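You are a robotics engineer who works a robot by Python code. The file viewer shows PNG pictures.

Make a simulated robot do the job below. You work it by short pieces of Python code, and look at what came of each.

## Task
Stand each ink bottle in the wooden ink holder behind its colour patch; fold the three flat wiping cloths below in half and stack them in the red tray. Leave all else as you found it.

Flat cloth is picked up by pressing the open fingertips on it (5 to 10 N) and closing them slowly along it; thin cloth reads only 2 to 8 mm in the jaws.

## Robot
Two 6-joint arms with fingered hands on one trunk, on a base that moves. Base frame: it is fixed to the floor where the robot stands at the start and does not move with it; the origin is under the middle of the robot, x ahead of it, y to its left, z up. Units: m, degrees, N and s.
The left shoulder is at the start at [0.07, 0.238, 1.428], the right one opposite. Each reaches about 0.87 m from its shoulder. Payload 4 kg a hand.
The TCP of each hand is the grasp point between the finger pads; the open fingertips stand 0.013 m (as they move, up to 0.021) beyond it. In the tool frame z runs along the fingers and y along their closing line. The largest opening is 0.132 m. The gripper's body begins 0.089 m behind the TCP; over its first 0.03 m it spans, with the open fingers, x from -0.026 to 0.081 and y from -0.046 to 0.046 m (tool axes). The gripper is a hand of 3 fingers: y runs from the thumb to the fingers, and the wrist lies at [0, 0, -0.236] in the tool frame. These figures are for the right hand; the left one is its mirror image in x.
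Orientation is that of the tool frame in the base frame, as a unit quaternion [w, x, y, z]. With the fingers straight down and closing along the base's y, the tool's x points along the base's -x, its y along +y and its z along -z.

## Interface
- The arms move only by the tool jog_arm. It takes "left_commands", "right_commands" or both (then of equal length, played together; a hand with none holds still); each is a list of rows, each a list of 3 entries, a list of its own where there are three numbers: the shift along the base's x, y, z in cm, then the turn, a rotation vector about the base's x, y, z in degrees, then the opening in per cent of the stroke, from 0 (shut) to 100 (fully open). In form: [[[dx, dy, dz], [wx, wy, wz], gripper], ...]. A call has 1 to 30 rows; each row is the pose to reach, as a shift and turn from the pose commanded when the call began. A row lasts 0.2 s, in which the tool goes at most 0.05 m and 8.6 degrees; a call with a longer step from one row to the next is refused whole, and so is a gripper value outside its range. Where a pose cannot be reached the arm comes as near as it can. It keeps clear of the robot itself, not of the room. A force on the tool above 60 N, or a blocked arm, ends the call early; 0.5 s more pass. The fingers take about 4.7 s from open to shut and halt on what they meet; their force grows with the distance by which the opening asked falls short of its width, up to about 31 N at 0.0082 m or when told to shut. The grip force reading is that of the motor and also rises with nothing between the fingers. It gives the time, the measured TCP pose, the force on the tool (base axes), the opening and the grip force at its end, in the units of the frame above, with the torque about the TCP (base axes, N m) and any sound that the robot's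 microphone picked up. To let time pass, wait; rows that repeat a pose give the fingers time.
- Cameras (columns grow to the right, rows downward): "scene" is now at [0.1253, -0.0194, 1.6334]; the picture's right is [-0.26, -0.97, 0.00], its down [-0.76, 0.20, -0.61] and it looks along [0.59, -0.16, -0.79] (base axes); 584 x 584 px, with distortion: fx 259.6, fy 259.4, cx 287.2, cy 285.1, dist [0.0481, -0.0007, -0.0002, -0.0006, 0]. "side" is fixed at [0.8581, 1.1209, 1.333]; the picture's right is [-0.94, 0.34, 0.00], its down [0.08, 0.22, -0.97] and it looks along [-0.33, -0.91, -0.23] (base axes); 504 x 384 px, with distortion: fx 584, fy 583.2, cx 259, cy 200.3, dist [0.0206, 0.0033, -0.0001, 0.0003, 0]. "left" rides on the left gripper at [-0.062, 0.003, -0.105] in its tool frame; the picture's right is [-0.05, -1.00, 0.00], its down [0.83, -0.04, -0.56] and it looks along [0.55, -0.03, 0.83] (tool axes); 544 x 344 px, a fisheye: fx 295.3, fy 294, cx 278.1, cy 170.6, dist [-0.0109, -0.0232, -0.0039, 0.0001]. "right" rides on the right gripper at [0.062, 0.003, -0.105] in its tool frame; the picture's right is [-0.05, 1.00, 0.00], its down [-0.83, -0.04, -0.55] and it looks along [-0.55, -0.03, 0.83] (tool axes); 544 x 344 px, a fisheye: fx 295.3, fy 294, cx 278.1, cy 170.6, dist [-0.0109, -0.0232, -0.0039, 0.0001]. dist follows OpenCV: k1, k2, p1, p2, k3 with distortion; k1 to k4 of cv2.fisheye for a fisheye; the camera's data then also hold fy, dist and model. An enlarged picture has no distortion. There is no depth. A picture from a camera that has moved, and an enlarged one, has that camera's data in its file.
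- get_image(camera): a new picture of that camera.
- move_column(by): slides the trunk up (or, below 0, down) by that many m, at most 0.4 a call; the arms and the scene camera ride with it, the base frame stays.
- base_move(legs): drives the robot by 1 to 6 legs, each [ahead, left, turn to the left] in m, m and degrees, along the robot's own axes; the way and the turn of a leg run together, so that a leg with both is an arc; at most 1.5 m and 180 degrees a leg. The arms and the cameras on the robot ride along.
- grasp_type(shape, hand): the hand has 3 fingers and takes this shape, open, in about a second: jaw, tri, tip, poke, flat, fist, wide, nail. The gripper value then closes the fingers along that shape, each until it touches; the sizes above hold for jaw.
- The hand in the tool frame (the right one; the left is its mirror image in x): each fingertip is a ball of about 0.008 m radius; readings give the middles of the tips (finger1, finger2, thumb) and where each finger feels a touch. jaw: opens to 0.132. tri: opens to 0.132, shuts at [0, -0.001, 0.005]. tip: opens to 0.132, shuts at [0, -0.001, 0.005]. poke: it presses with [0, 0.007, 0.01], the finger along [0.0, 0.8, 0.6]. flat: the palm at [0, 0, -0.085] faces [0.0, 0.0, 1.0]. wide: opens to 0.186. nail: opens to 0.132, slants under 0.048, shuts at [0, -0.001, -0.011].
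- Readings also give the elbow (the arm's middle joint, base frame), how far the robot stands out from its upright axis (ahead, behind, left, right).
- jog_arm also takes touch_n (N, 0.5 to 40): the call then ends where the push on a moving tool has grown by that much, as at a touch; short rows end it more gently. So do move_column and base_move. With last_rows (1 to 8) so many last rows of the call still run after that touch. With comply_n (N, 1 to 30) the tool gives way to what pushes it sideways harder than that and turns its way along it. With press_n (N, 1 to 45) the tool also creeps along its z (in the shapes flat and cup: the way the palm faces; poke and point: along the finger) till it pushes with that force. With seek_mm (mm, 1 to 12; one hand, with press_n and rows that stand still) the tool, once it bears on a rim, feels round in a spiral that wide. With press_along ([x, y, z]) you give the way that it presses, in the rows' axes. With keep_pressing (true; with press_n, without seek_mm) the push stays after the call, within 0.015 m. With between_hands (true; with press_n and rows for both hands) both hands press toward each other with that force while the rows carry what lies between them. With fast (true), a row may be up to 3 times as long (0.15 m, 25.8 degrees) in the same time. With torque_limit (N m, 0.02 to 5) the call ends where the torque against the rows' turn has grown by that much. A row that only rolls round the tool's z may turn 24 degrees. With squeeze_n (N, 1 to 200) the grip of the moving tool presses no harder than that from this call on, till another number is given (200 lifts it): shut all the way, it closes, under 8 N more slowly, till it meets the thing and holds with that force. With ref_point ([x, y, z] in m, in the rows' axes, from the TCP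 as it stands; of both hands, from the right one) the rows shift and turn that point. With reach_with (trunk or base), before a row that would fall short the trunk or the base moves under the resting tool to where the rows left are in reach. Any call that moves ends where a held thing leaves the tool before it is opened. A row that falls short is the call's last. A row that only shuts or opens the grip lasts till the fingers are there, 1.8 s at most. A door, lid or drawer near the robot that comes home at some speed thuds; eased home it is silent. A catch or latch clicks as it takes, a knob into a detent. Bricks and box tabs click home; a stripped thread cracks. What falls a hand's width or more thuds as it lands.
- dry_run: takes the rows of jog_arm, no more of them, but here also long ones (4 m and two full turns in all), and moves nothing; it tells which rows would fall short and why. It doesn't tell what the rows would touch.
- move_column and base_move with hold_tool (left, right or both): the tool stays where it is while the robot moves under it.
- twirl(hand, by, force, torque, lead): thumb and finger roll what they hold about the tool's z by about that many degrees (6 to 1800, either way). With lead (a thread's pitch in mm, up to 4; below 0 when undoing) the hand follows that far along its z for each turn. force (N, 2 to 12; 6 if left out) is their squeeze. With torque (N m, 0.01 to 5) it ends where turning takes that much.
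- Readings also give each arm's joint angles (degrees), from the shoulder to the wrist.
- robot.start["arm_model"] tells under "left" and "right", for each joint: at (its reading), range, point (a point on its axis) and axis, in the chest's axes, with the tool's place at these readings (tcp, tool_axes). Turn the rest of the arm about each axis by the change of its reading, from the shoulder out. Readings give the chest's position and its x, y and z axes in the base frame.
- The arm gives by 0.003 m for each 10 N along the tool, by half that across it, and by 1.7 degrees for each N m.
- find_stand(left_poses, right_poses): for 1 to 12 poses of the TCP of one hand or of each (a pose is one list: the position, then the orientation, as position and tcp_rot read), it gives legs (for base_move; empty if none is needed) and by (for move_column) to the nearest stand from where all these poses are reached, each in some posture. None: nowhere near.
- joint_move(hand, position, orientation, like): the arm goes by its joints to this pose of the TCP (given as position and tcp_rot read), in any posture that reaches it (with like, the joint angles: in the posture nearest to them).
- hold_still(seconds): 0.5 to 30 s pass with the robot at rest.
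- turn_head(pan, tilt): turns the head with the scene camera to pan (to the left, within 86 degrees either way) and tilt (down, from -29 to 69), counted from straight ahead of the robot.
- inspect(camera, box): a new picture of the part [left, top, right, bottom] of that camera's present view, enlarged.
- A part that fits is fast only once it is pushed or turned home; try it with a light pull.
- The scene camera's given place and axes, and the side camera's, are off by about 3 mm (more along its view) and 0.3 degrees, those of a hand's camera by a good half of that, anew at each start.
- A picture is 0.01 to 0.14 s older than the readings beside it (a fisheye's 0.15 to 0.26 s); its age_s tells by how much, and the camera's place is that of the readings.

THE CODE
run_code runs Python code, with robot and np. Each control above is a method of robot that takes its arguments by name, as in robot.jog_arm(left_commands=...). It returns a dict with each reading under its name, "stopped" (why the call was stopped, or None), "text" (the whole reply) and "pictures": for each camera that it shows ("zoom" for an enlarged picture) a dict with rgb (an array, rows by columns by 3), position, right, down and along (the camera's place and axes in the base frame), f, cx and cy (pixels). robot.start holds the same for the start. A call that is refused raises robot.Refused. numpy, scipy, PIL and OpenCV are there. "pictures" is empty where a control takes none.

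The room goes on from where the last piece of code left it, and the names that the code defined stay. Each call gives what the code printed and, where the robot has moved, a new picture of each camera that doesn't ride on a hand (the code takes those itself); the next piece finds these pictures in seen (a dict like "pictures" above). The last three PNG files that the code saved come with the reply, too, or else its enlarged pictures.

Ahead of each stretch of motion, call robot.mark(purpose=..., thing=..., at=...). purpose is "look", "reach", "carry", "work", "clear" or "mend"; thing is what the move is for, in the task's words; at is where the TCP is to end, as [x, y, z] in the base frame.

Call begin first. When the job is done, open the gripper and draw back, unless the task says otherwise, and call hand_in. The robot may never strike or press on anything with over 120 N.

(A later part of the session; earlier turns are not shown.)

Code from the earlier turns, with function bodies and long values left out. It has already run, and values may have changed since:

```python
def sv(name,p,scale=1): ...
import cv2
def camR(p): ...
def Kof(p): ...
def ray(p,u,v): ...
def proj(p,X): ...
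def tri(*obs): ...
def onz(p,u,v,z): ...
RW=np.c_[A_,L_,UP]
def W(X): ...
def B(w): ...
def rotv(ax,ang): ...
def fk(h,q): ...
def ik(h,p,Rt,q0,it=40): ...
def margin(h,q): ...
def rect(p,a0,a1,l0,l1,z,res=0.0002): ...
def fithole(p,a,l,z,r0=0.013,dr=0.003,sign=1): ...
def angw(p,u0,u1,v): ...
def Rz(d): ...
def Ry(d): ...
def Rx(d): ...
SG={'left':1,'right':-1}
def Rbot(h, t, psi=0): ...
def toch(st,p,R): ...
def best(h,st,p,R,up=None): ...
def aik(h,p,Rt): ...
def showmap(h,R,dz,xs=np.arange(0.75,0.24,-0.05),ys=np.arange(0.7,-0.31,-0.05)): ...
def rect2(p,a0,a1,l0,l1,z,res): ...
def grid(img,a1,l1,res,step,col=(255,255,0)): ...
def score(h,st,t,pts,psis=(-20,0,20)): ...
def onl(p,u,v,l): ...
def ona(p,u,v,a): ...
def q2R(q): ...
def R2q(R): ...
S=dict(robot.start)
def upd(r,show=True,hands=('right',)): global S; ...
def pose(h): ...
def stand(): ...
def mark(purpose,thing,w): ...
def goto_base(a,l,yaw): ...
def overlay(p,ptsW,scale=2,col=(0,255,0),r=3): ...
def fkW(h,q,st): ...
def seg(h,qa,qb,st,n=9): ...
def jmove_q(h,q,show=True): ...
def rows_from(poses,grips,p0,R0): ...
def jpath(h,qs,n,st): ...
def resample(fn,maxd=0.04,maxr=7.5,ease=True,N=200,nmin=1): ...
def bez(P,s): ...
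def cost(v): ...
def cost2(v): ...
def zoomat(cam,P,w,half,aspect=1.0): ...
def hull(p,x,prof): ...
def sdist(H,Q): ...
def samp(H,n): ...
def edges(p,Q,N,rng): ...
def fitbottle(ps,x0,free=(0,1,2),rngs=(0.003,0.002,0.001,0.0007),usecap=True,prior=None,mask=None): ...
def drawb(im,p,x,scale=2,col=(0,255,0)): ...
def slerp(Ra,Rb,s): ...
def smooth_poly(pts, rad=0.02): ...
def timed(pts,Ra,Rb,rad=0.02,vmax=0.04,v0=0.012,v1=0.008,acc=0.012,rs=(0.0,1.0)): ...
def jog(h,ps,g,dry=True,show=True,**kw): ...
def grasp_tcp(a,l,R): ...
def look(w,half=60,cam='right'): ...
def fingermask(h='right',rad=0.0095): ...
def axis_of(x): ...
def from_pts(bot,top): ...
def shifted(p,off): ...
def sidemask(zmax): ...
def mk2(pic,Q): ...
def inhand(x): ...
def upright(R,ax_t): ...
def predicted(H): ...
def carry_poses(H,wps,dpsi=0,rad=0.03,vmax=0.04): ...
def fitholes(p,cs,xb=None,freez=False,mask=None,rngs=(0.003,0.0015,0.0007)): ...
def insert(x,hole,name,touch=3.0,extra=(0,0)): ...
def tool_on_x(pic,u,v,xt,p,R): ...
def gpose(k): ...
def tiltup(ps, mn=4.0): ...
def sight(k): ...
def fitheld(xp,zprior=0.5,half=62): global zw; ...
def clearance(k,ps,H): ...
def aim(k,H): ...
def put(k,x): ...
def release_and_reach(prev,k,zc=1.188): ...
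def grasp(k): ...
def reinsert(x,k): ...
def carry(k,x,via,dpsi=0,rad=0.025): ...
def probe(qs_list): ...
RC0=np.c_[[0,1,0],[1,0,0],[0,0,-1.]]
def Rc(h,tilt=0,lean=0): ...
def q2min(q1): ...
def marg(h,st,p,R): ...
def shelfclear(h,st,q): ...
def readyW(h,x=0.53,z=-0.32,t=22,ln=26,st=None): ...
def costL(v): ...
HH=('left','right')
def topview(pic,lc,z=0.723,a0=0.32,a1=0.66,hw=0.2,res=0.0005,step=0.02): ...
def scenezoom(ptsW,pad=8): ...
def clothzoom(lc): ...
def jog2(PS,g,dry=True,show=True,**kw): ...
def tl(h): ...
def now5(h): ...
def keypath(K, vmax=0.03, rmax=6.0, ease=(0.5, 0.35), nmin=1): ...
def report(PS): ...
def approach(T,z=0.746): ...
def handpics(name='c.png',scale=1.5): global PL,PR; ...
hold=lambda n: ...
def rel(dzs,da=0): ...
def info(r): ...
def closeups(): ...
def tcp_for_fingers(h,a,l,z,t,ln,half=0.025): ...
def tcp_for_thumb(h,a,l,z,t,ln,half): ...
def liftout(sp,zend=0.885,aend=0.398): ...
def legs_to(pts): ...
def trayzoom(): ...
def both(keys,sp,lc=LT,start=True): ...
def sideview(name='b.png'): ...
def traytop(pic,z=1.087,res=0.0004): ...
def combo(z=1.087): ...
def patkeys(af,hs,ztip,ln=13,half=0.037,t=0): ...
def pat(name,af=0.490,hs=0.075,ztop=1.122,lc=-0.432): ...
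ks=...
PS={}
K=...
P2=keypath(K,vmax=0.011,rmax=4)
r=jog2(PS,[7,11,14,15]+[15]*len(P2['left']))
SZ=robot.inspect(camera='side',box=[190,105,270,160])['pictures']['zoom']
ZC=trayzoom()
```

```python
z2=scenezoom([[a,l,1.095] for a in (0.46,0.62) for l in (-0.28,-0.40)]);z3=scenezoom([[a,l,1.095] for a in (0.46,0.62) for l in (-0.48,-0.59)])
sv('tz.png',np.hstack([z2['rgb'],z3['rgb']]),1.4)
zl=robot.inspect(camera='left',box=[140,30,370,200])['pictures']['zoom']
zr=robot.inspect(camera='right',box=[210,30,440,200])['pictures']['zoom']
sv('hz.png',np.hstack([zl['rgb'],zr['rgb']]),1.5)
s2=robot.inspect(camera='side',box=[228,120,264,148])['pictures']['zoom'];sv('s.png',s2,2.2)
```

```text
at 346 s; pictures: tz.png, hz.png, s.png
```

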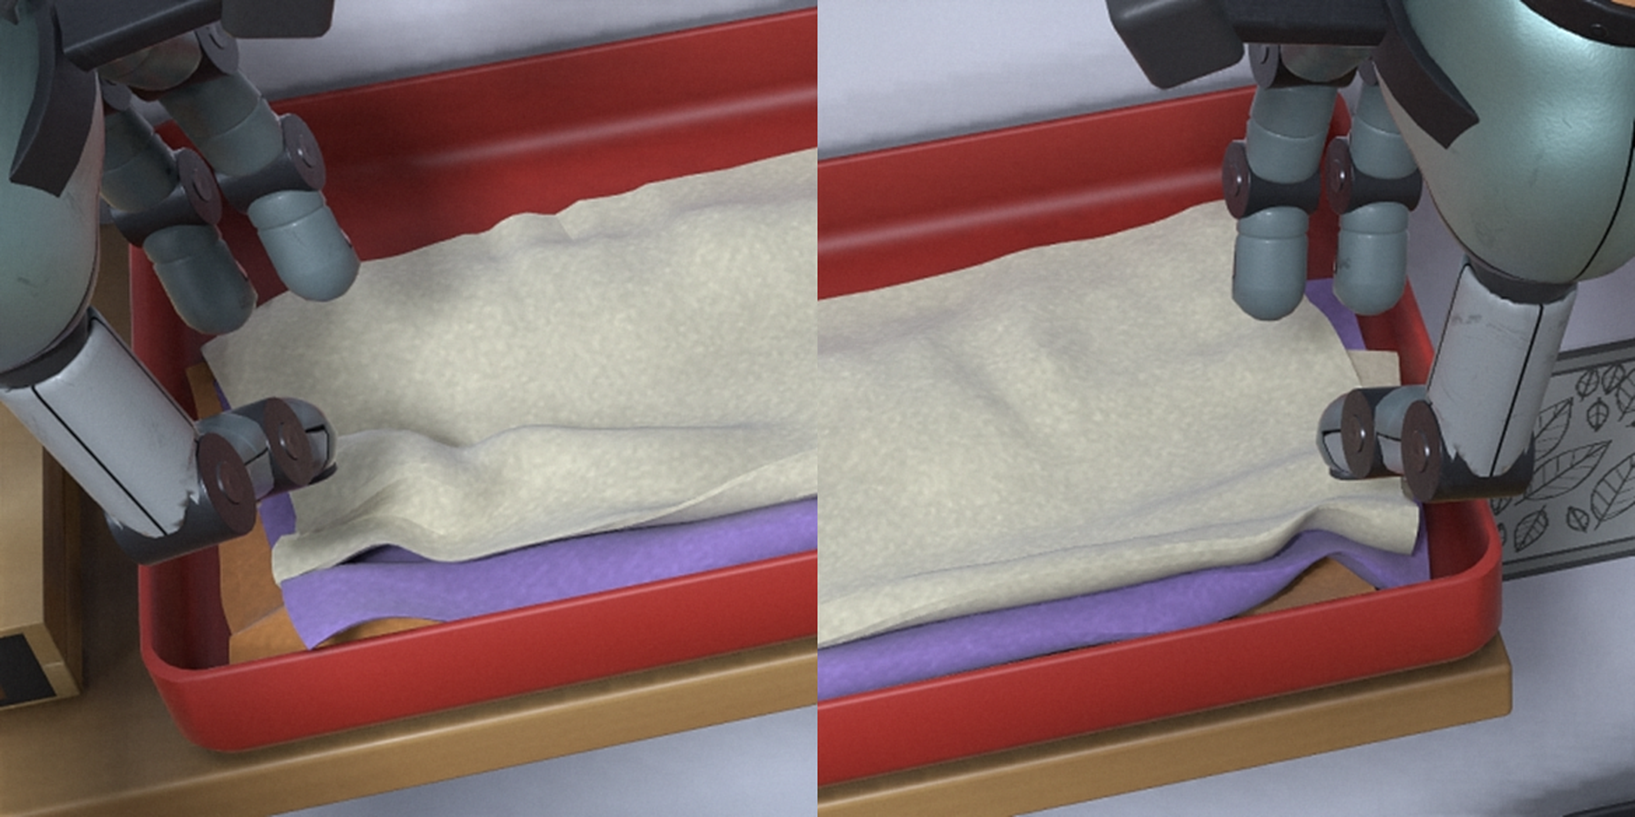

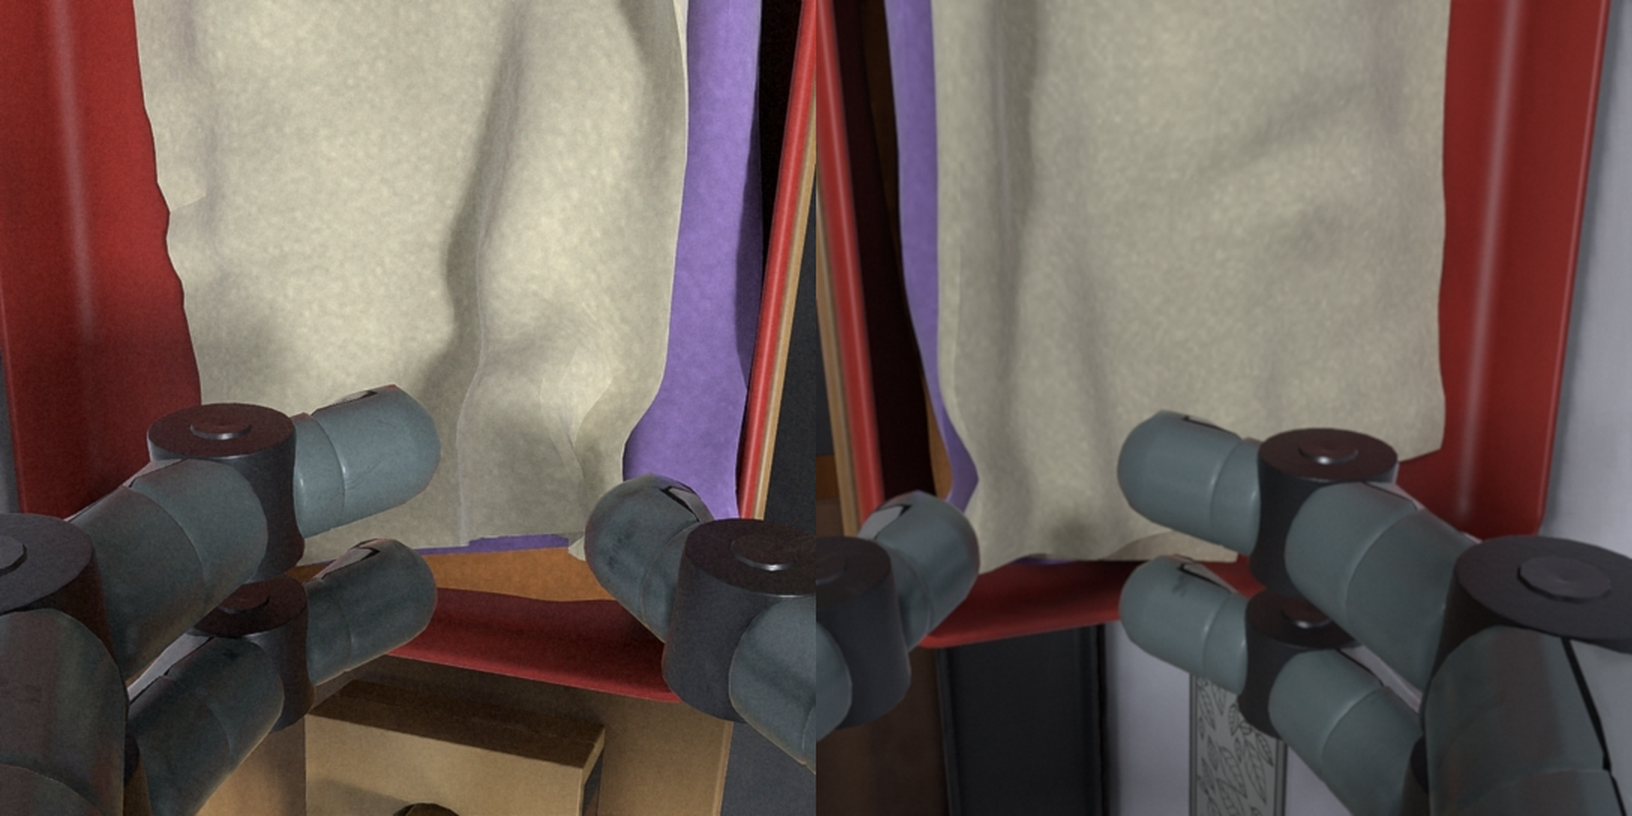

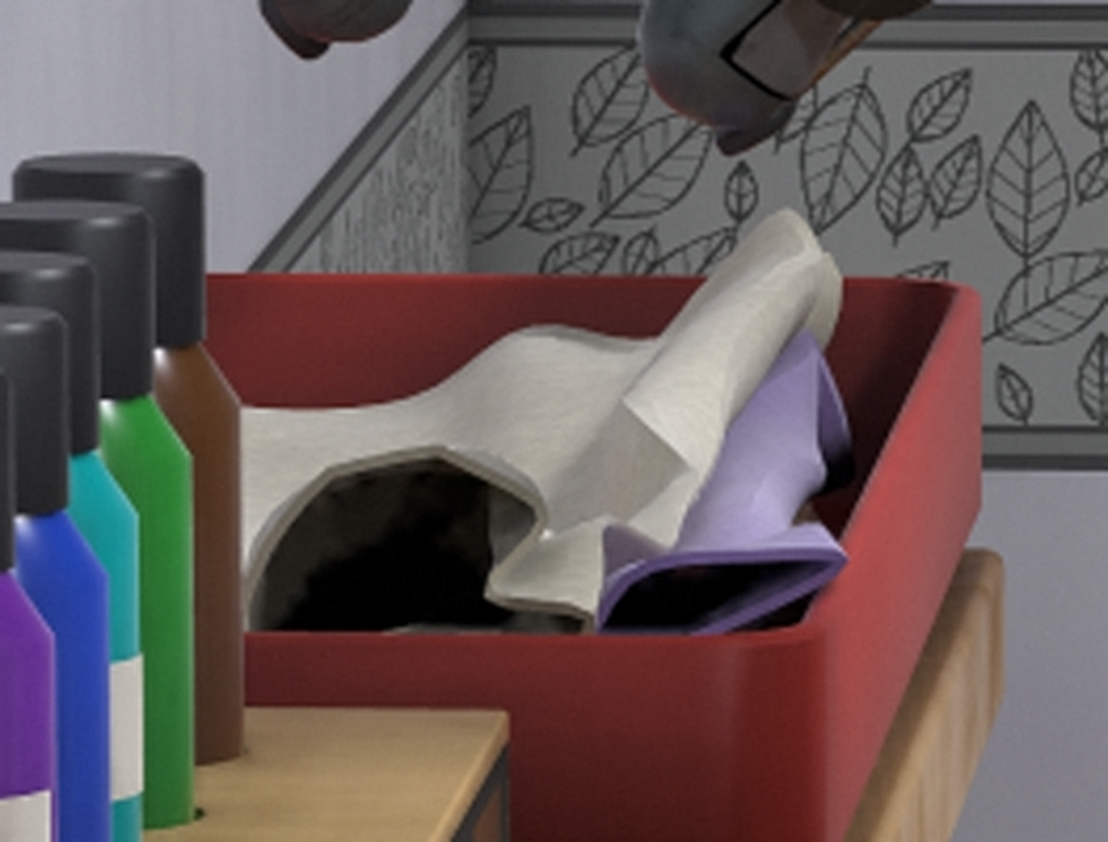

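```python
for u,v in [(245,408),(400,400),(460,365),(530,325),(590,332),(650,340),(720,262),(790,210),(840,285),(810,335)]:
    print((u,v),onl(s2,u/2.2,v/2.2,-0.555).round(4))
print('left hump');
for u,v in [(250,600),(300,490),(435,450),(543,520),(490,597),(595,615)]:
    print((u,v),onl(s2,u/2.2,v/2.2,-0.305).round(4))
X,e=tri((z3,(1398-817)/1.4,352/1.4),(zr,(1237-816)/1.5,561/1.5));print('lower right corner',W(X).round(4),e)
s3=robot.inspect(camera='side',box=[205,122,241,150])['pictures']['zoom'];sv('s.png',s3,2.2)
for t in (6,9,12,15):
    print(t,[round(marg('right',stand(),np.array([a,-0.537,z]),Rc('right',t,0))[0]) for a,z in ((0.513,1.095),(0.495,1.10),(0.475,1.11))])
```

```text
(245, 408) [ 0.5326 -0.555   1.1013]
(400, 400) [ 0.5155 -0.555   1.1023]
(460, 365) [ 0.5089 -0.555   1.1062]
(530, 325) [ 0.5012 -0.555   1.1106]
(590, 332) [ 0.4946 -0.555   1.1099]
(650, 340) [ 0.488  -0.555   1.1091]
(720, 262) [ 0.4803 -0.555   1.1177]
(790, 210) [ 0.4726 -0.555   1.1234]
(840, 285) [ 0.4672 -0.555   1.1152]
(810, 335) [ 0.4705 -0.555   1.1097]
left hump
(250, 600) [ 0.5088 -0.305   1.1131]
(300, 490) [ 0.5039 -0.305   1.1237]
(435, 450) [ 0.4909 -0.305   1.1276]
(543, 520) [ 0.4806 -0.305   1.121 ]
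(490, 597) [ 0.4858 -0.305   1.1135]
(595, 615) [ 0.4757 -0.305   1.1119]
lower right corner [ 0.5599 -0.5832  1.0799] [0.0008, 0.0008]
6 [3, 10, 6]
9 [10, 8, 3]
12 [10, 5, 0]
15 [7, 2, -3]
at 346 s; pictures: s.png
```

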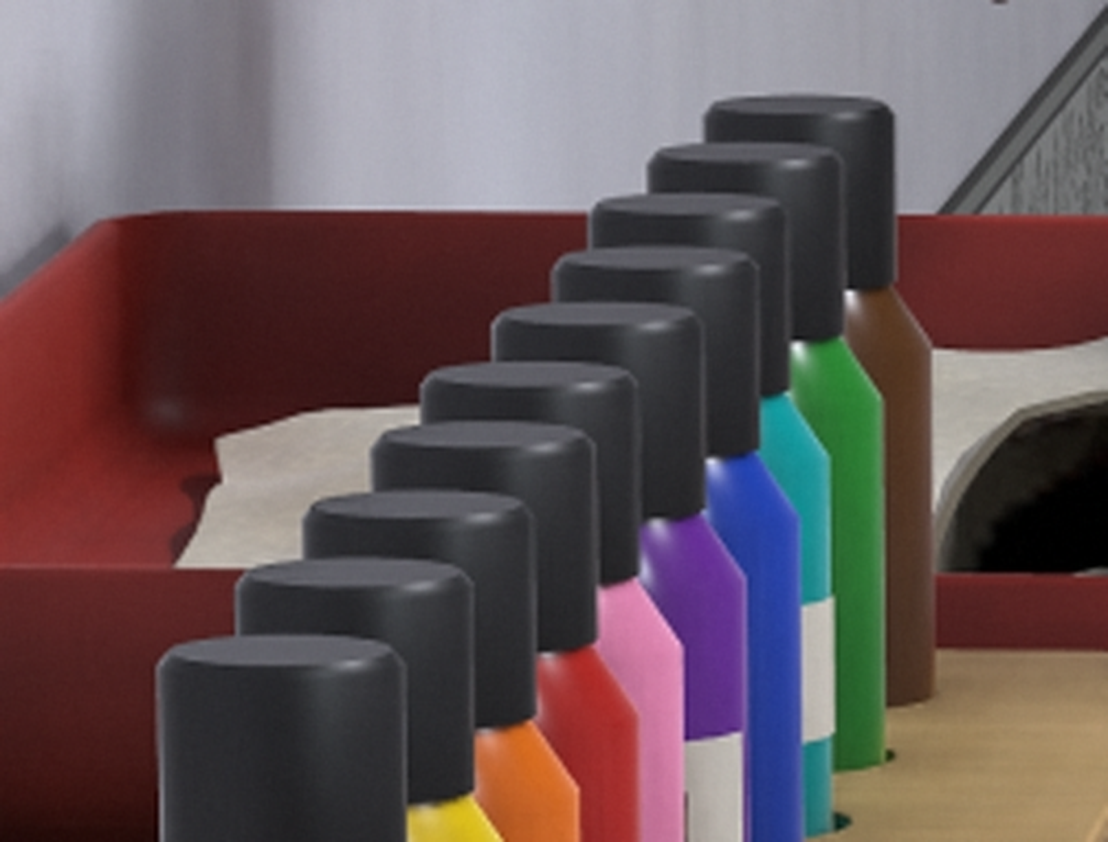

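```python
for u,v in [(215,437),(325,408),(415,407),(935,349)]:
    print((u,v),onl(s3,u/2.2,v/2.2,-0.557).round(4))
print('rim right',onl(s3,400/2.2,211/2.2,-0.583).round(4))
SR=robot.get_image(camera='right')['pictures']['right']
zr2=robot.inspect(camera='right',box=[230,0,440,150])['pictures']['zoom']
# dense height by matching the scene zoom and the right hand camera on horizontal planes
zs=scenezoom([[a,l,1.095] for a in (0.48,0.62) for l in (-0.47,-0.57)])
def hp(im):
    g=im.astype(np.float32).mean(2);return cv2.GaussianBlur(g,(0,0),1.5)/(cv2.GaussianBlur(g,(0,0),9)+1)-1
a0_,a1_,l0_,l1_,res=0.48,0.62,-0.56,-0.46,0.0003
zz=np.arange(1.082,1.125,0.0005);sc=[]
for z in zz:
    A=hp(rect2(zs,a0_,a1_,l0_,l1_,z,res));Bm=hp(rect2(zr2,a0_,a1_,l0_,l1_,z,res))
    A=np.clip(A,-.03,.03);Bm=np.clip(Bm,-.03,.03);k=(61,25)
    sc.append(cv2.blur(A*Bm,k)/np.sqrt(cv2.blur(A*A,k)*cv2.blur(Bm*Bm,k)+1e-12))
sc=np.array(sc)
for l in (-0.49,-0.51,-0.53):
    j=int((l1_-l)/res);print(l,[(round(a,3),round(float(zz[sc[:,int((a1_-a)/res),j].argmax()]),4),round(float(sc[:,int((a1_-a)/res),j].max()),2)) for a in np.arange(0.605,0.495,-0.01)])
```

```text
(215, 437) [ 0.613  -0.557   1.0908]
(325, 408) [ 0.6007 -0.557   1.0941]
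(415, 407) [ 0.5907 -0.557   1.0943]
(935, 349) [ 0.533  -0.557   1.1011]
rim right [ 0.5952 -0.583   1.113 ]
-0.49 [(np.float64(0.605), 1.0995, 0.95), (np.float64(0.595), 1.1085, 0.65), (np.float64(0.585), 1.0875, 0.55), (np.float64(0.575), 1.088, 0.48), (np.float64(0.565), 1.089, 0.77), (np.float64(0.555), 1.089, 0.92), (np.float64(0.545), 1.0875, 0.85), (np.float64(0.535), 1.086, 0.95), (np.float64(0.525), 1.0855, 0.96), (np.float64(0.515), 1.088, 0.74), (np.float64(0.505), 1.114, 0.34)]
-0.51 [(np.float64(0.605), 1.1185, 0.88), (np.float64(0.595), 1.0825, 0.77), (np.float64(0.585), 1.0835, 0.87), (np.float64(0.575), 1.0855, 0.9), (np.float64(0.565), 1.0875, 0.8), (np.float64(0.555), 1.0875, 0.93), (np.float64(0.545), 1.086, 0.88), (np.float64(0.535), 1.0855, 0.86), (np.float64(0.525), 1.086, 0.78), (np.float64(0.515), 1.0915, 0.75), (np.float64(0.505), 1.083, 0.7)]
-0.53 [(np.float64(0.605), 1.1245, 0.85), (np.float64(0.595), 1.082, 0.83), (np.float64(0.585), 1.083, 0.88), (np.float64(0.575), 1.084, 0.79), (np.float64(0.565), 1.086, 0.9), (np.float64(0.555), 1.087, 0.73), (np.float64(0.545), 1.0865, 0.69), (np.float64(0.535), 1.0865, 0.42), (np.float64(0.525), 1.09, 0.38), (np.float64(0.515), 1.094, 0.76), (np.float64(0.505), 1.0995, 0.58)]
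at 346 s; pictures: 747_zoom.png, 749_zoom.png
```

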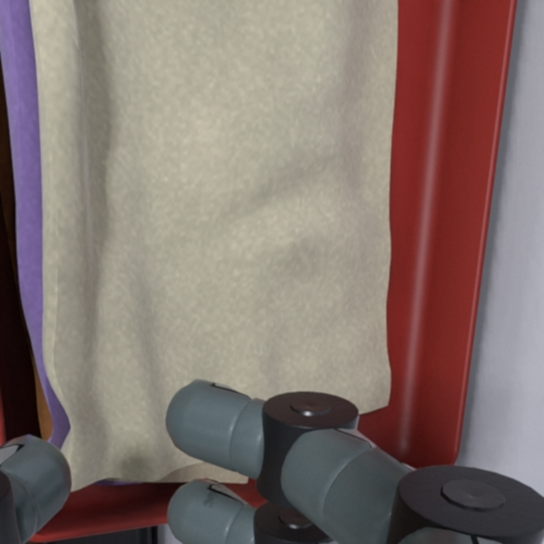

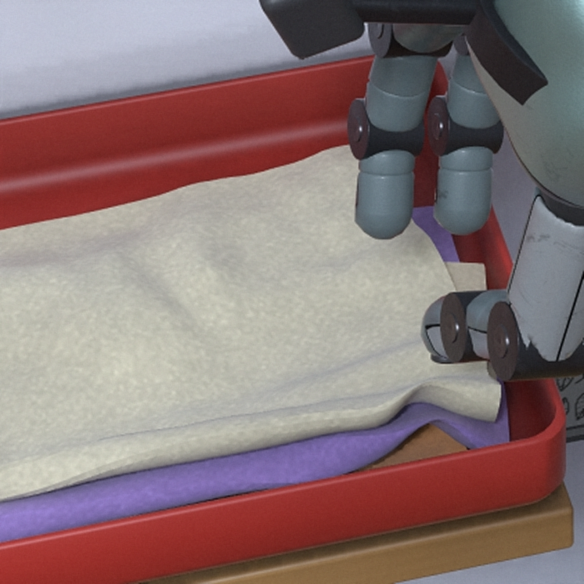

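```python
def Ryaw(h,tilt,lean,yaw): return Ry(-tilt)@Rx(-SG[h]*lean)@Rz(yaw)@RC0
st=stand()
for t in (22,26,30,34):
    print(t,[round(marg('right',st,np.array([0.604,-0.525,z]),Ryaw('right',t,0,90))[0]) for z in (1.095,1.15,1.25,1.33)])
mark('mend','beige wiping cloth',[0.603,-0.524,1.10])
r=upd(robot.grasp_type(shape='tip',hand='right'));info(r)
print(S['right_fingertips'],S['right_width'])
PR=robot.get_image(camera='right')['pictures']['right'];sv('h.png',PR,2)
s2=robot.inspect(camera='side',box=[215,80,305,150])['pictures']['zoom'];sv('s.png',s2,2)
```

```text
22 [-99, -99, -99, -99]
26 [-99, -9, 9, 7]
30 [-99, 9, 9, 9]
34 [5, 9, 8, 8]
t 347.1 stopped None
  right W [ 0.4739 -0.5543  1.1719] F [0.1 0.1 0. ] w 0.1308 gf 0.1 q [38.2, -7.0, 0.0, 82.0, 9.4, -100.5, 4.1]
['left_fingertips: [[-0.0118, 0.0185, 0.0054], [0.0119, 0.0175, 0.0048], [-0.0002, -0.019, 0.0038]]', 'right_fingertips: [[0.0114, 0.0717, 0.0066], [-0.0124, 0.0711, 0.0059], [0.0003, -0.0727, 0.0049]]']
[[0.0114, 0.0717, 0.0066], [-0.0124, 0.0711, 0.0059], [0.0003, -0.0727, 0.0049]] 0.1308
at 347 s; pictures: scene, side, h.png, s.png
```

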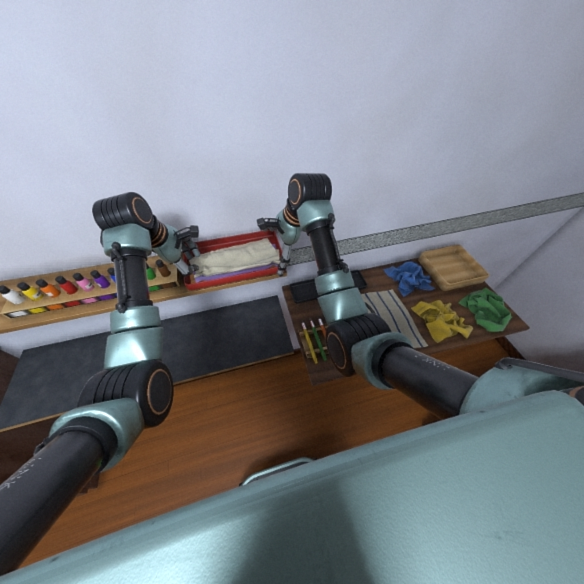

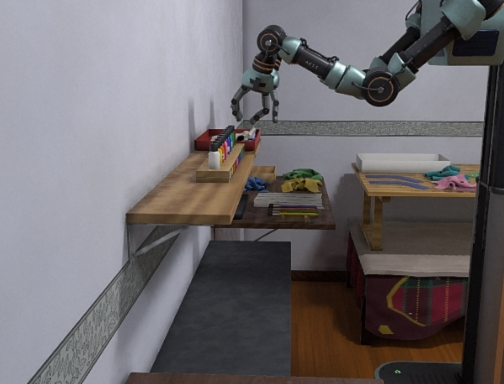

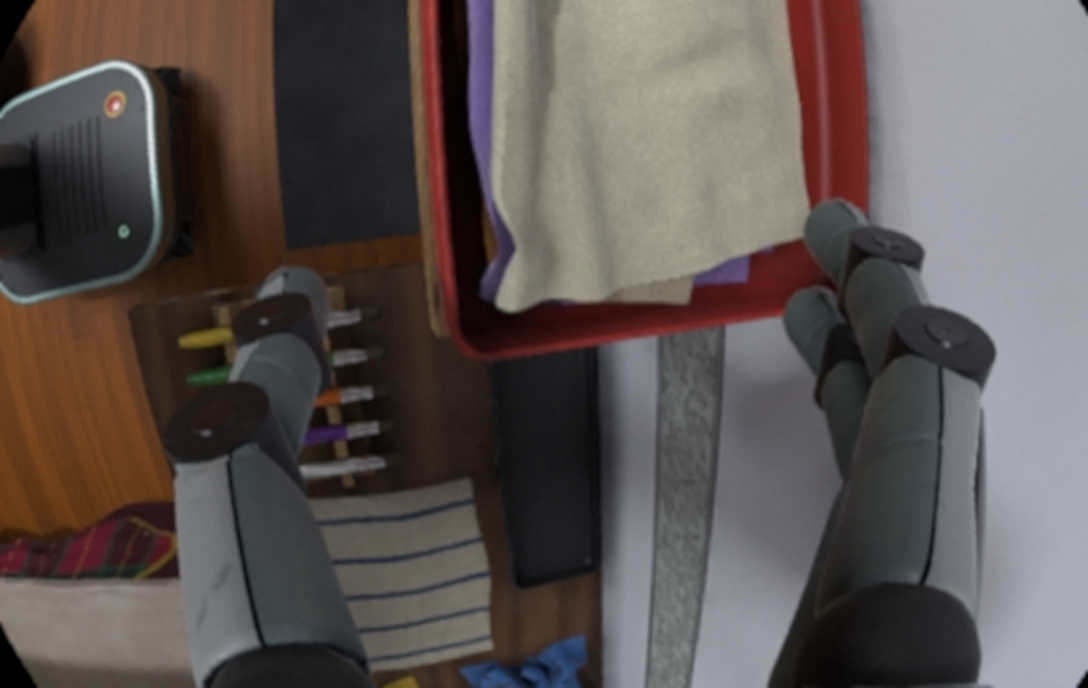

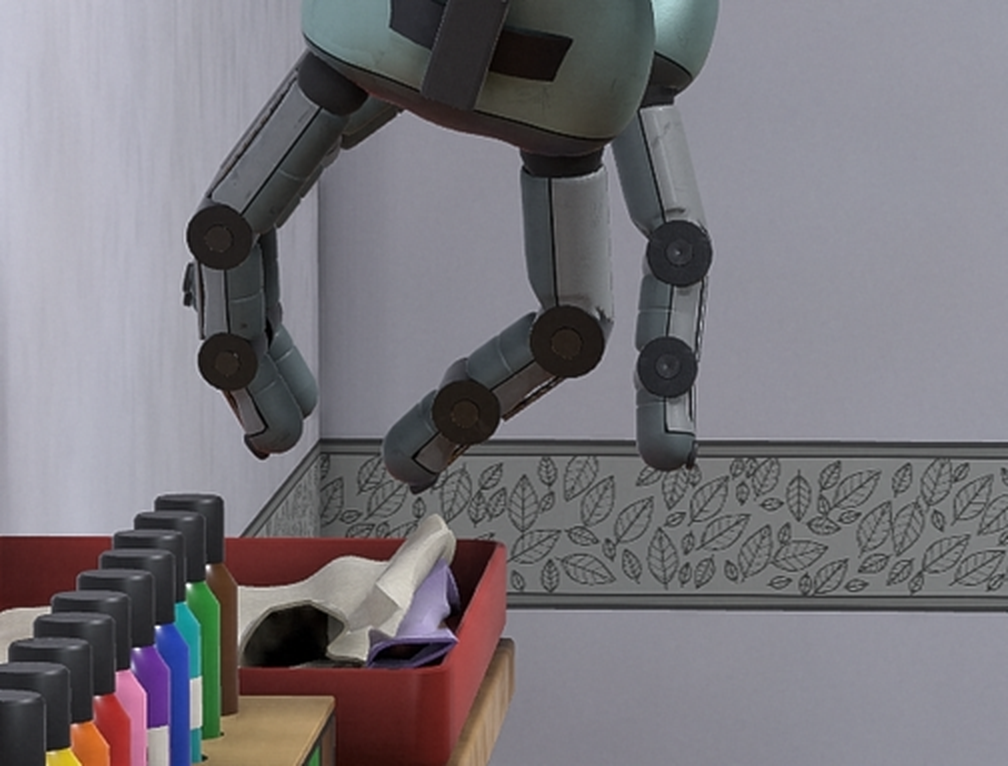

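```python
def dense(pa,pb,a0,a1,l0,l1,zz,res=0.00025,k=(41,13),off=(0,0)):
    sc=[]
    for z in zz:
        A=np.clip(hp(rect2(pa,a0+off[0],a1+off[0],l0+off[1],l1+off[1],z,res)),-.025,.025);Bm=np.clip(hp(rect2(pb,a0,a1,l0,l1,z,res)),-.025,.025)
        h=min(A.shape[0],Bm.shape[0]);w=min(A.shape[1],Bm.shape[1]);A=A[:h,:w];Bm=Bm[:h,:w]
        sc.append(cv2.blur(A*Bm,k)/np.sqrt(cv2.blur(A*A,k)*cv2.blur(Bm*Bm,k)+1e-12))
    return np.array(sc)
zsR=scenezoom([[a,l,1.11] for a in (0.45,0.55) for l in (-0.48,-0.58)]);zsL=scenezoom([[a,l,1.11] for a in (0.45,0.55) for l in (-0.29,-0.39)])
zhR=robot.inspect(camera='right',box=[205,40,345,180])['pictures']['zoom'];zhL=robot.inspect(camera='left',box=[230,40,375,185])['pictures']['zoom']
sv('tz.png',np.hstack([topview(zsL,-0.335,z=1.111,a0=0.44,a1=0.55,hw=0.055,res=0.00015,step=0.01),topview(zhL,-0.335,z=1.111,a0=0.44,a1=0.55,hw=0.055,res=0.00015,step=0.01)]),1)
sv('tz2.png',np.hstack([topview(zsR,-0.535,z=1.111,a0=0.44,a1=0.55,hw=0.055,res=0.00015,step=0.01),topview(zhR,-0.535,z=1.111,a0=0.44,a1=0.55,hw=0.055,res=0.00015,step=0.01)]),1)
```

```text
at 347 s; pictures: tz.png, tz2.png
```

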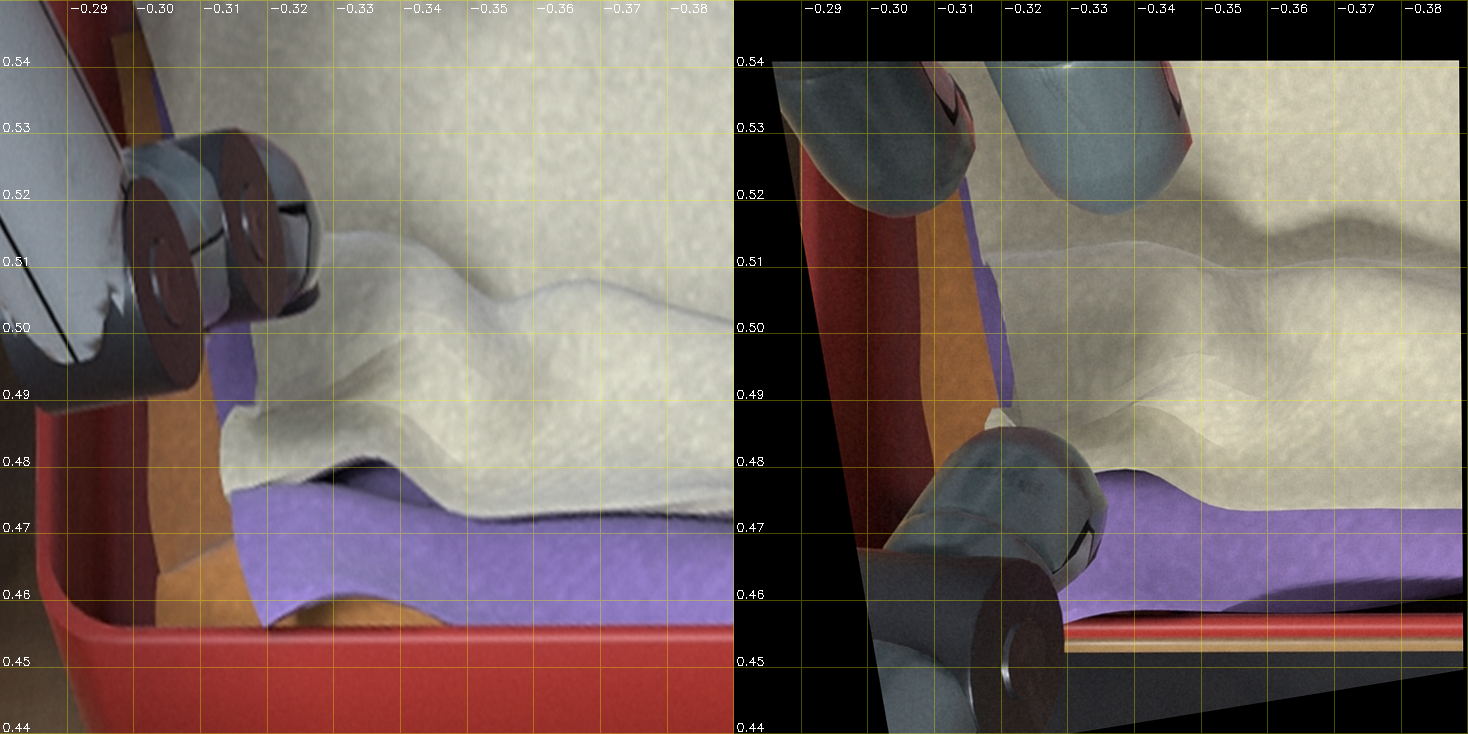

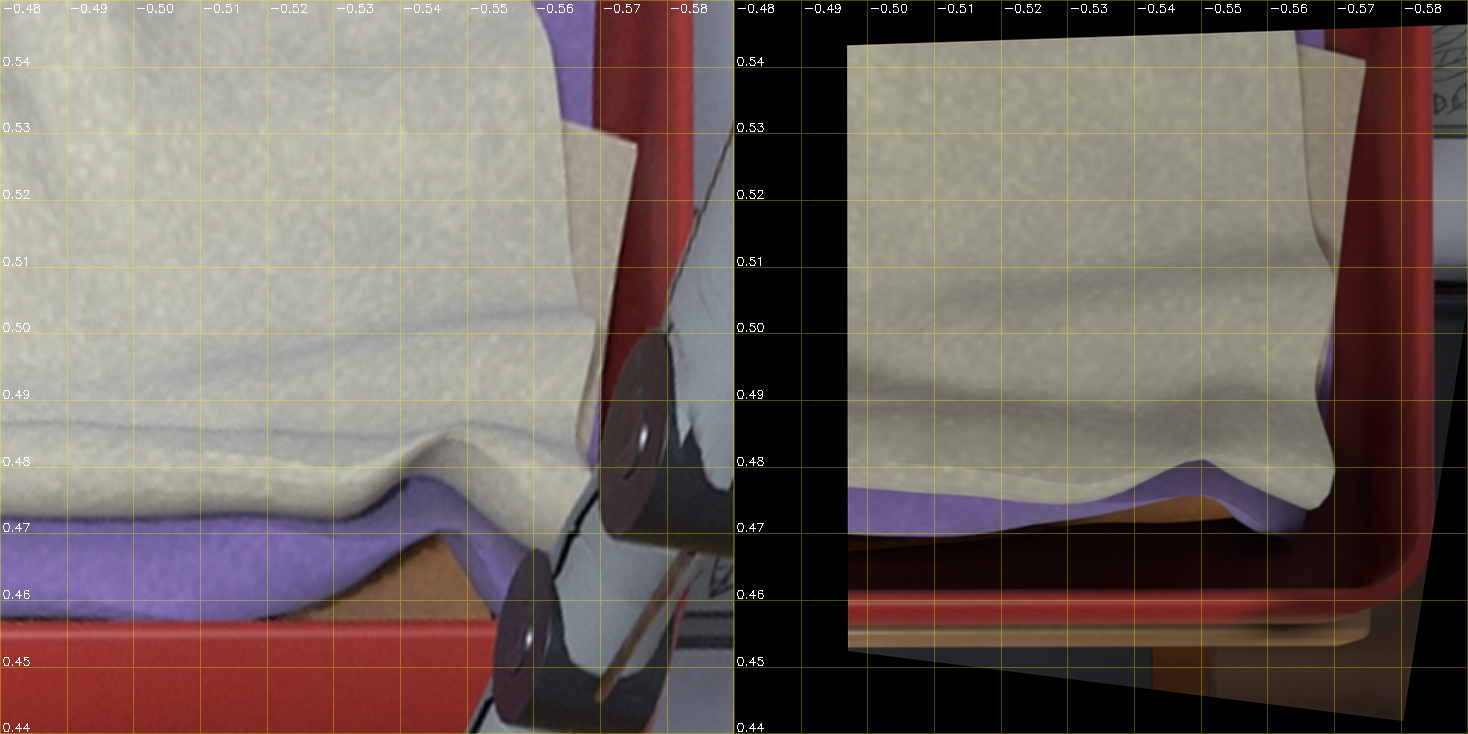

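```python
zz=np.arange(1.09,1.14,0.0005)
def prof(sc,a1,l1,res,ls,aa):
    for l in ls:
        j=int((l1-l)/res);print(l,' '.join('%.3f:%.4f(%.1f)'%(a,zz[sc[:,int((a1-a)/res),j].argmax()],sc[:,int((a1-a)/res),j].max()) for a in aa))
sc=dense(zsR,zhR,0.465,0.54,-0.565,-0.50,zz,off=(-0.0045,0.0015))
prof(sc,0.54,-0.50,0.00025,(-0.51,-0.525,-0.54,-0.555),np.arange(0.53,0.472,-0.005))
sc=dense(zsL,zhL,0.465,0.54,-0.385,-0.315,zz,off=(-0.001,0.002))
prof(sc,0.54,-0.315,0.00025,(-0.33,-0.34,-0.35,-0.365,-0.378),np.arange(0.53,0.472,-0.005))
```

```text
-0.51 0.530:1.0945(0.8) 0.525:1.0940(0.6) 0.520:1.0945(0.8) 0.515:1.0960(0.5) 0.510:1.0990(0.9) 0.505:1.1035(0.8) 0.500:1.0950(0.9) 0.495:1.0915(1.0) 0.490:1.1100(1.0) 0.485:1.1265(0.8) 0.480:1.0900(0.9) 0.475:1.1160(0.8)
-0.525 0.530:1.0955(0.9) 0.525:1.0960(0.9) 0.520:1.0965(0.8) 0.515:1.0990(0.6) 0.510:1.1015(0.9) 0.505:1.1060(0.8) 0.500:1.0945(0.8) 0.495:1.0915(1.0) 0.490:1.1105(1.0) 0.485:1.1150(0.9) 0.480:1.0950(0.9) 0.475:1.1205(1.0)
-0.54 0.530:1.0985(0.9) 0.525:1.0990(0.9) 0.520:1.0995(0.9) 0.515:1.1010(0.8) 0.510:1.1055(0.9) 0.505:1.1080(0.7) 0.500:1.1085(0.9) 0.495:1.1085(0.8) 0.490:1.0980(0.6) 0.485:1.0900(0.7) 0.480:1.1380(0.9) 0.475:1.1225(0.8)
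-0.555 0.530:1.0995(0.9) 0.525:1.1000(0.9) 0.520:1.1005(0.8) 0.515:1.1035(0.9) 0.510:1.1075(1.0) 0.505:1.1080(0.8) 0.500:1.1075(0.9) 0.495:1.1080(0.8) 0.490:1.1115(0.5) 0.485:1.1385(0.5) 0.480:1.1095(0.9) 0.475:1.1215(0.6)
-0.33 0.530:1.1345(0.5) 0.525:1.1230(0.7) 0.520:1.1305(0.5) 0.515:1.0985(0.3) 0.510:1.1205(0.4) 0.505:1.0930(0.7) 0.500:1.0985(0.8) 0.495:1.1080(0.5) 0.490:1.1185(0.4) 0.485:1.0975(0.4) 0.480:1.1190(0.5) 0.475:1.1255(0.3)
-0.34 0.530:1.0975(0.3) 0.525:1.1050(0.8) 0.520:1.1100(0.7) 0.515:1.1160(0.7) 0.510:1.1370(0.7) 0.505:1.1005(0.6) 0.500:1.1215(0.8) 0.495:1.1220(0.7) 0.490:1.0980(0.6) 0.485:1.1140(0.8) 0.480:1.1145(0.8) 0.475:1.1105(0.8)
-0.35 0.530:1.1380(0.9) 0.525:1.1200(0.6) 0.520:1.0970(0.6) 0.515:1.1385(0.5) 0.510:1.0930(0.6) 0.505:1.1040(0.7) 0.500:1.1195(0.6) 0.495:1.0905(0.7) 0.490:1.1295(0.8) 0.485:1.1350(0.8) 0.480:1.1395(0.5) 0.475:1.1105(0.9)
-0.365 0.530:1.1385(0.5) 0.525:1.1305(0.4) 0.520:1.0995(0.6) 0.515:1.1045(0.6) 0.510:1.1080(0.6) 0.505:1.1100(0.5) 0.500:1.1020(0.6) 0.495:1.1080(0.7) 0.490:1.1110(0.6) 0.485:1.0975(0.5) 0.480:1.1030(0.6) 0.475:1.1130(0.8)
-0.378 0.530:1.1165(0.4) 0.525:1.0935(0.5) 0.520:1.0975(0.7) 0.515:1.1095(0.5) 0.510:1.1065(0.8) 0.505:1.1340(0.6) 0.500:1.1390(0.5) 0.495:1.1185(0.5) 0.490:1.0925(0.5) 0.485:1.1050(0.5) 0.480:1.1035(0.8) 0.475:1.1135(0.9)
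at 347 s; pictures: none, as the robot has not moved
```

```python
r=upd(robot.grasp_type(shape='jaw',hand='right'))
def tcp_f(af,zf,g,tilt,lean=0,l=-0.528):
    y=0.008+0.066*g/100;R=Rc('right',tilt,lean);o=R@np.array([0,y,0.005]);return np.array([af,l,zf])-o
p1=tcp_f(0.524,1.116,52,4);print(p1)
K={'right':[now5('right'),[0.478,-0.543,1.155,13,10],[p1[0],p1[1],1.132,6,3],[p1[0],p1[1],p1[2],4,0]]}
PS=keypath(K,vmax=0.009,rmax=3,nmin=11);report(PS);n=len(PS['right'])
print([round(marg('right',stand(),tcp_f(a,z,g,4),Rc('right',4,0))[0]) for a,z,g in ((0.52,1.107,50),(0.488,1.119,24),(0.48,1.127,0))])
mark('mend','beige wiping cloth',list(p1))
r=jog2(PS,np.interp(np.arange(n),[-1,n-2],[100,52]));info(r)
PR=robot.get_image(camera='right')['pictures']['right'];sv('h.png',PR,2)
s2=robot.inspect(camera='side',box=[222,112,272,150])['pictures']['zoom'];sv('s.png',s2,2.2)
ZC=trayzoom();sv('c2.png',traytop(ZC,1.092),1.3)
```

```text
t 348.0 stopped None
  right W [ 0.4739 -0.5543  1.1718] F [-0.2  0.1 -0.1] w 0.1315 gf 0.1 q [38.2, -7.0, 0.0, 82.0, 9.4, -100.5, 4.1]
[ 0.4814 -0.528   1.118 ]
right margin [14, 13, 12, 10, 9, 9, 8, 8, 8, 8, 8] shelf mm [46, 42, 37, 32, 27, 21, 16, 10, 3, -2, -5]
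[8, 4, 6]
t 350.7 stopped None
  right W [ 0.4817 -0.5276  1.1181] F [0.1 0.3 0.1] w 0.0696 gf 5.4 q [52.0, -14.6, 0.0, 49.2, -9.7, -97.8, 9.7]
    right err mm [0.2 0.4 0.1] deg [ 0.1 -0.   0.1] rows 11
['left_fingertips: [[-0.0118, 0.0185, 0.0054], [0.0119, 0.0175, 0.0048], [-0.0002, -0.019, 0.0038]]', 'right_fingertips: [[0.0119, 0.042, 0.0051], [-0.0122, 0.0416, 0.0056], [-0.0004, -0.0451, 0.0039]]']
at 351 s; pictures: scene, side, h.png, s.png, c2.png
```

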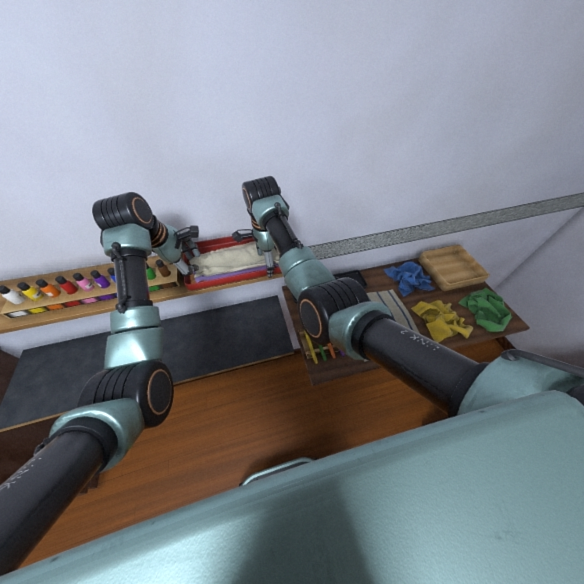

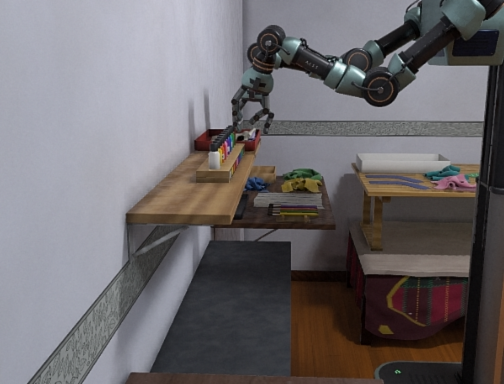

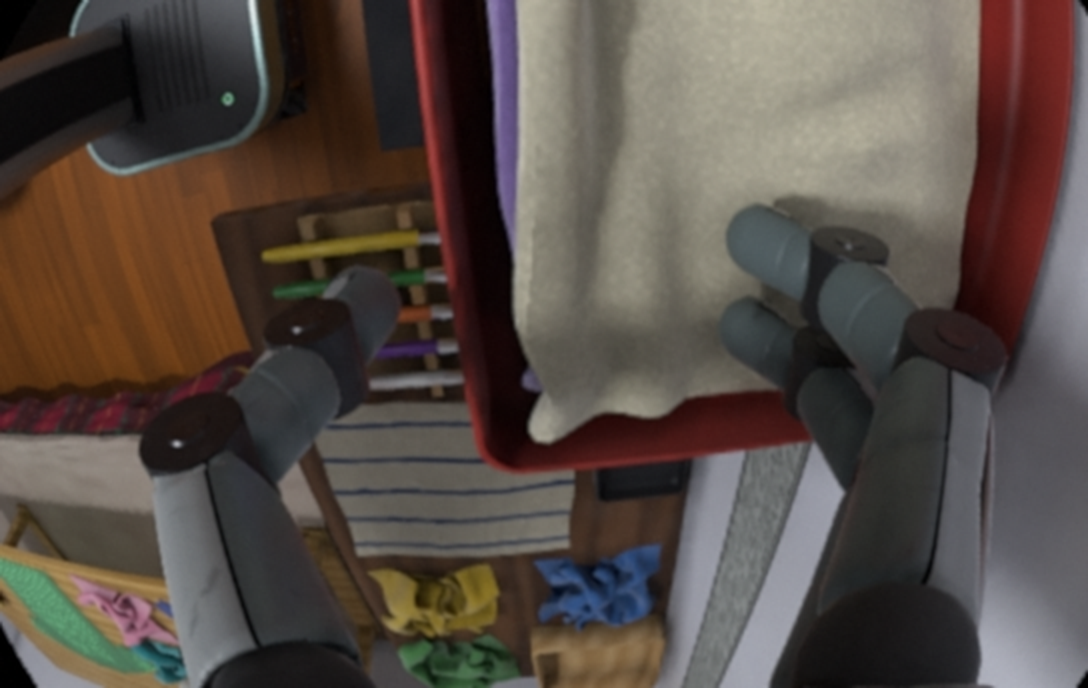

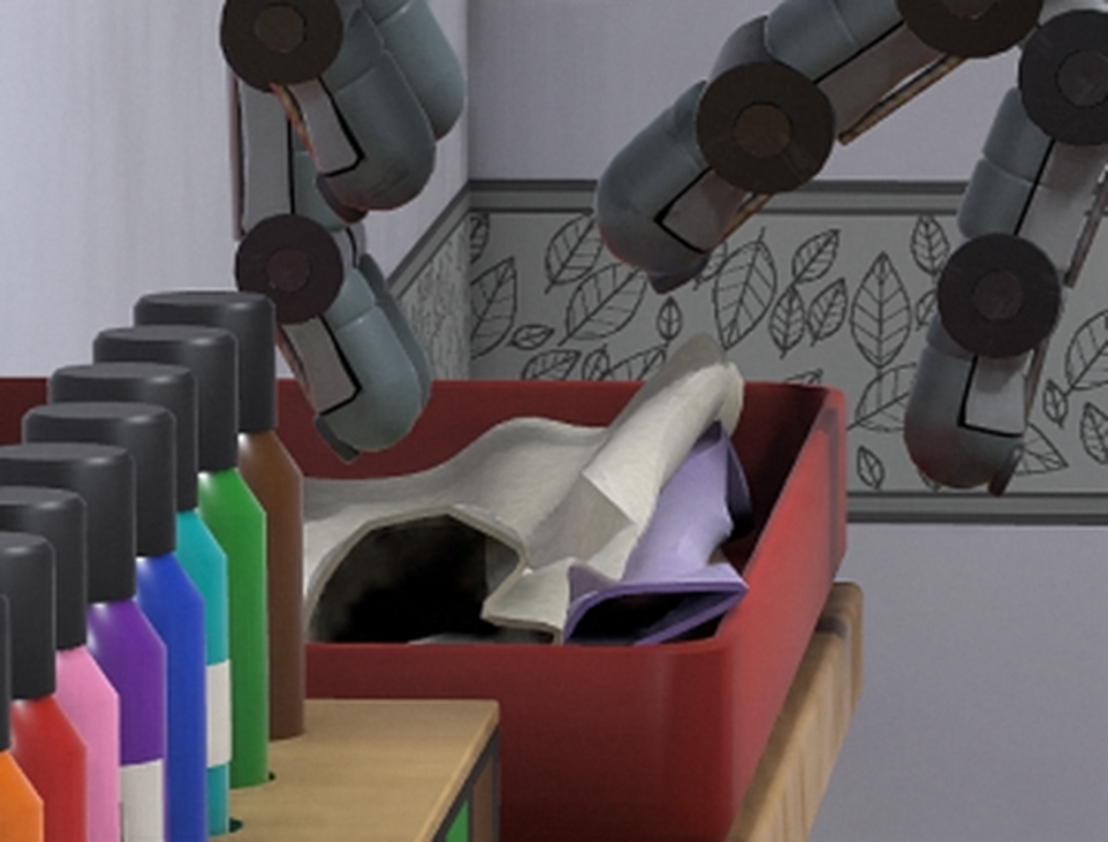

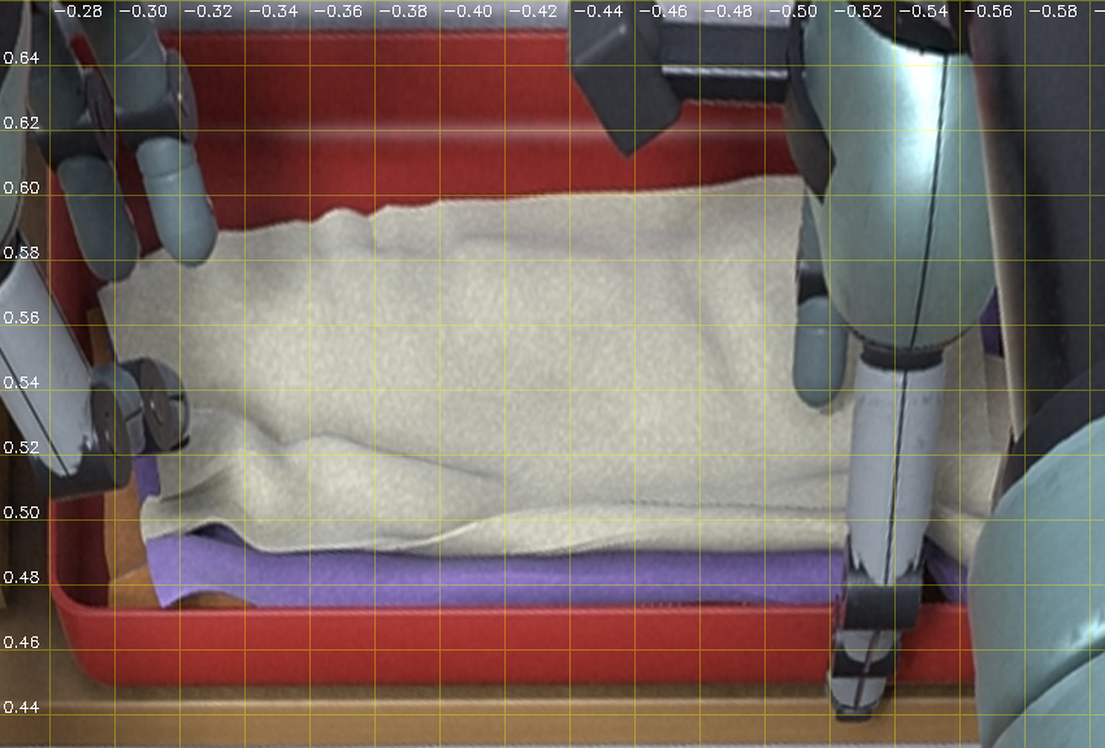

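```python
import inspect as _insp
handpics('c.png',1.6)
Z=trayzoom(); sv('z.png',Z)
Ps=robot.get_image(camera='side')['pictures']['side']
uv=proj(Ps,np.array([[a,l,z] for a in (0.40,0.64) for l in (-0.25,-0.62) for z in (1.05,1.2)])@RW.T);print(uv.round())
print(stand(), now5('left'), now5('right'), S['left_width'], S['right_width'])
sv('t.png',traytop(Z,1.095))
```

```text
[[273. 165.]
 [273. 111.]
 [276. 147.]
 [277. 102.]
 [188. 164.]
 [187. 111.]
 [207. 146.]
 [206. 102.]]
(np.float64(-0.1768425209171606), np.float64(-0.4312827643155516), np.float64(0.23777408440731948), np.float64(1.4873)) [np.float64(0.48474570945852025), np.float64(-0.3299219561677518), np.float64(1.1721), np.float64(19.097191746059814), np.float64(15.654162130035147)] [np.float64(0.4816574587278405), np.float64(-0.5276467970639439), np.float64(1.1181), np.float64(4.037209179478103), np.float64(0.07909764233469609)] 0.0202 0.0696
at 351 s; pictures: c.png, z.png, t.png
```

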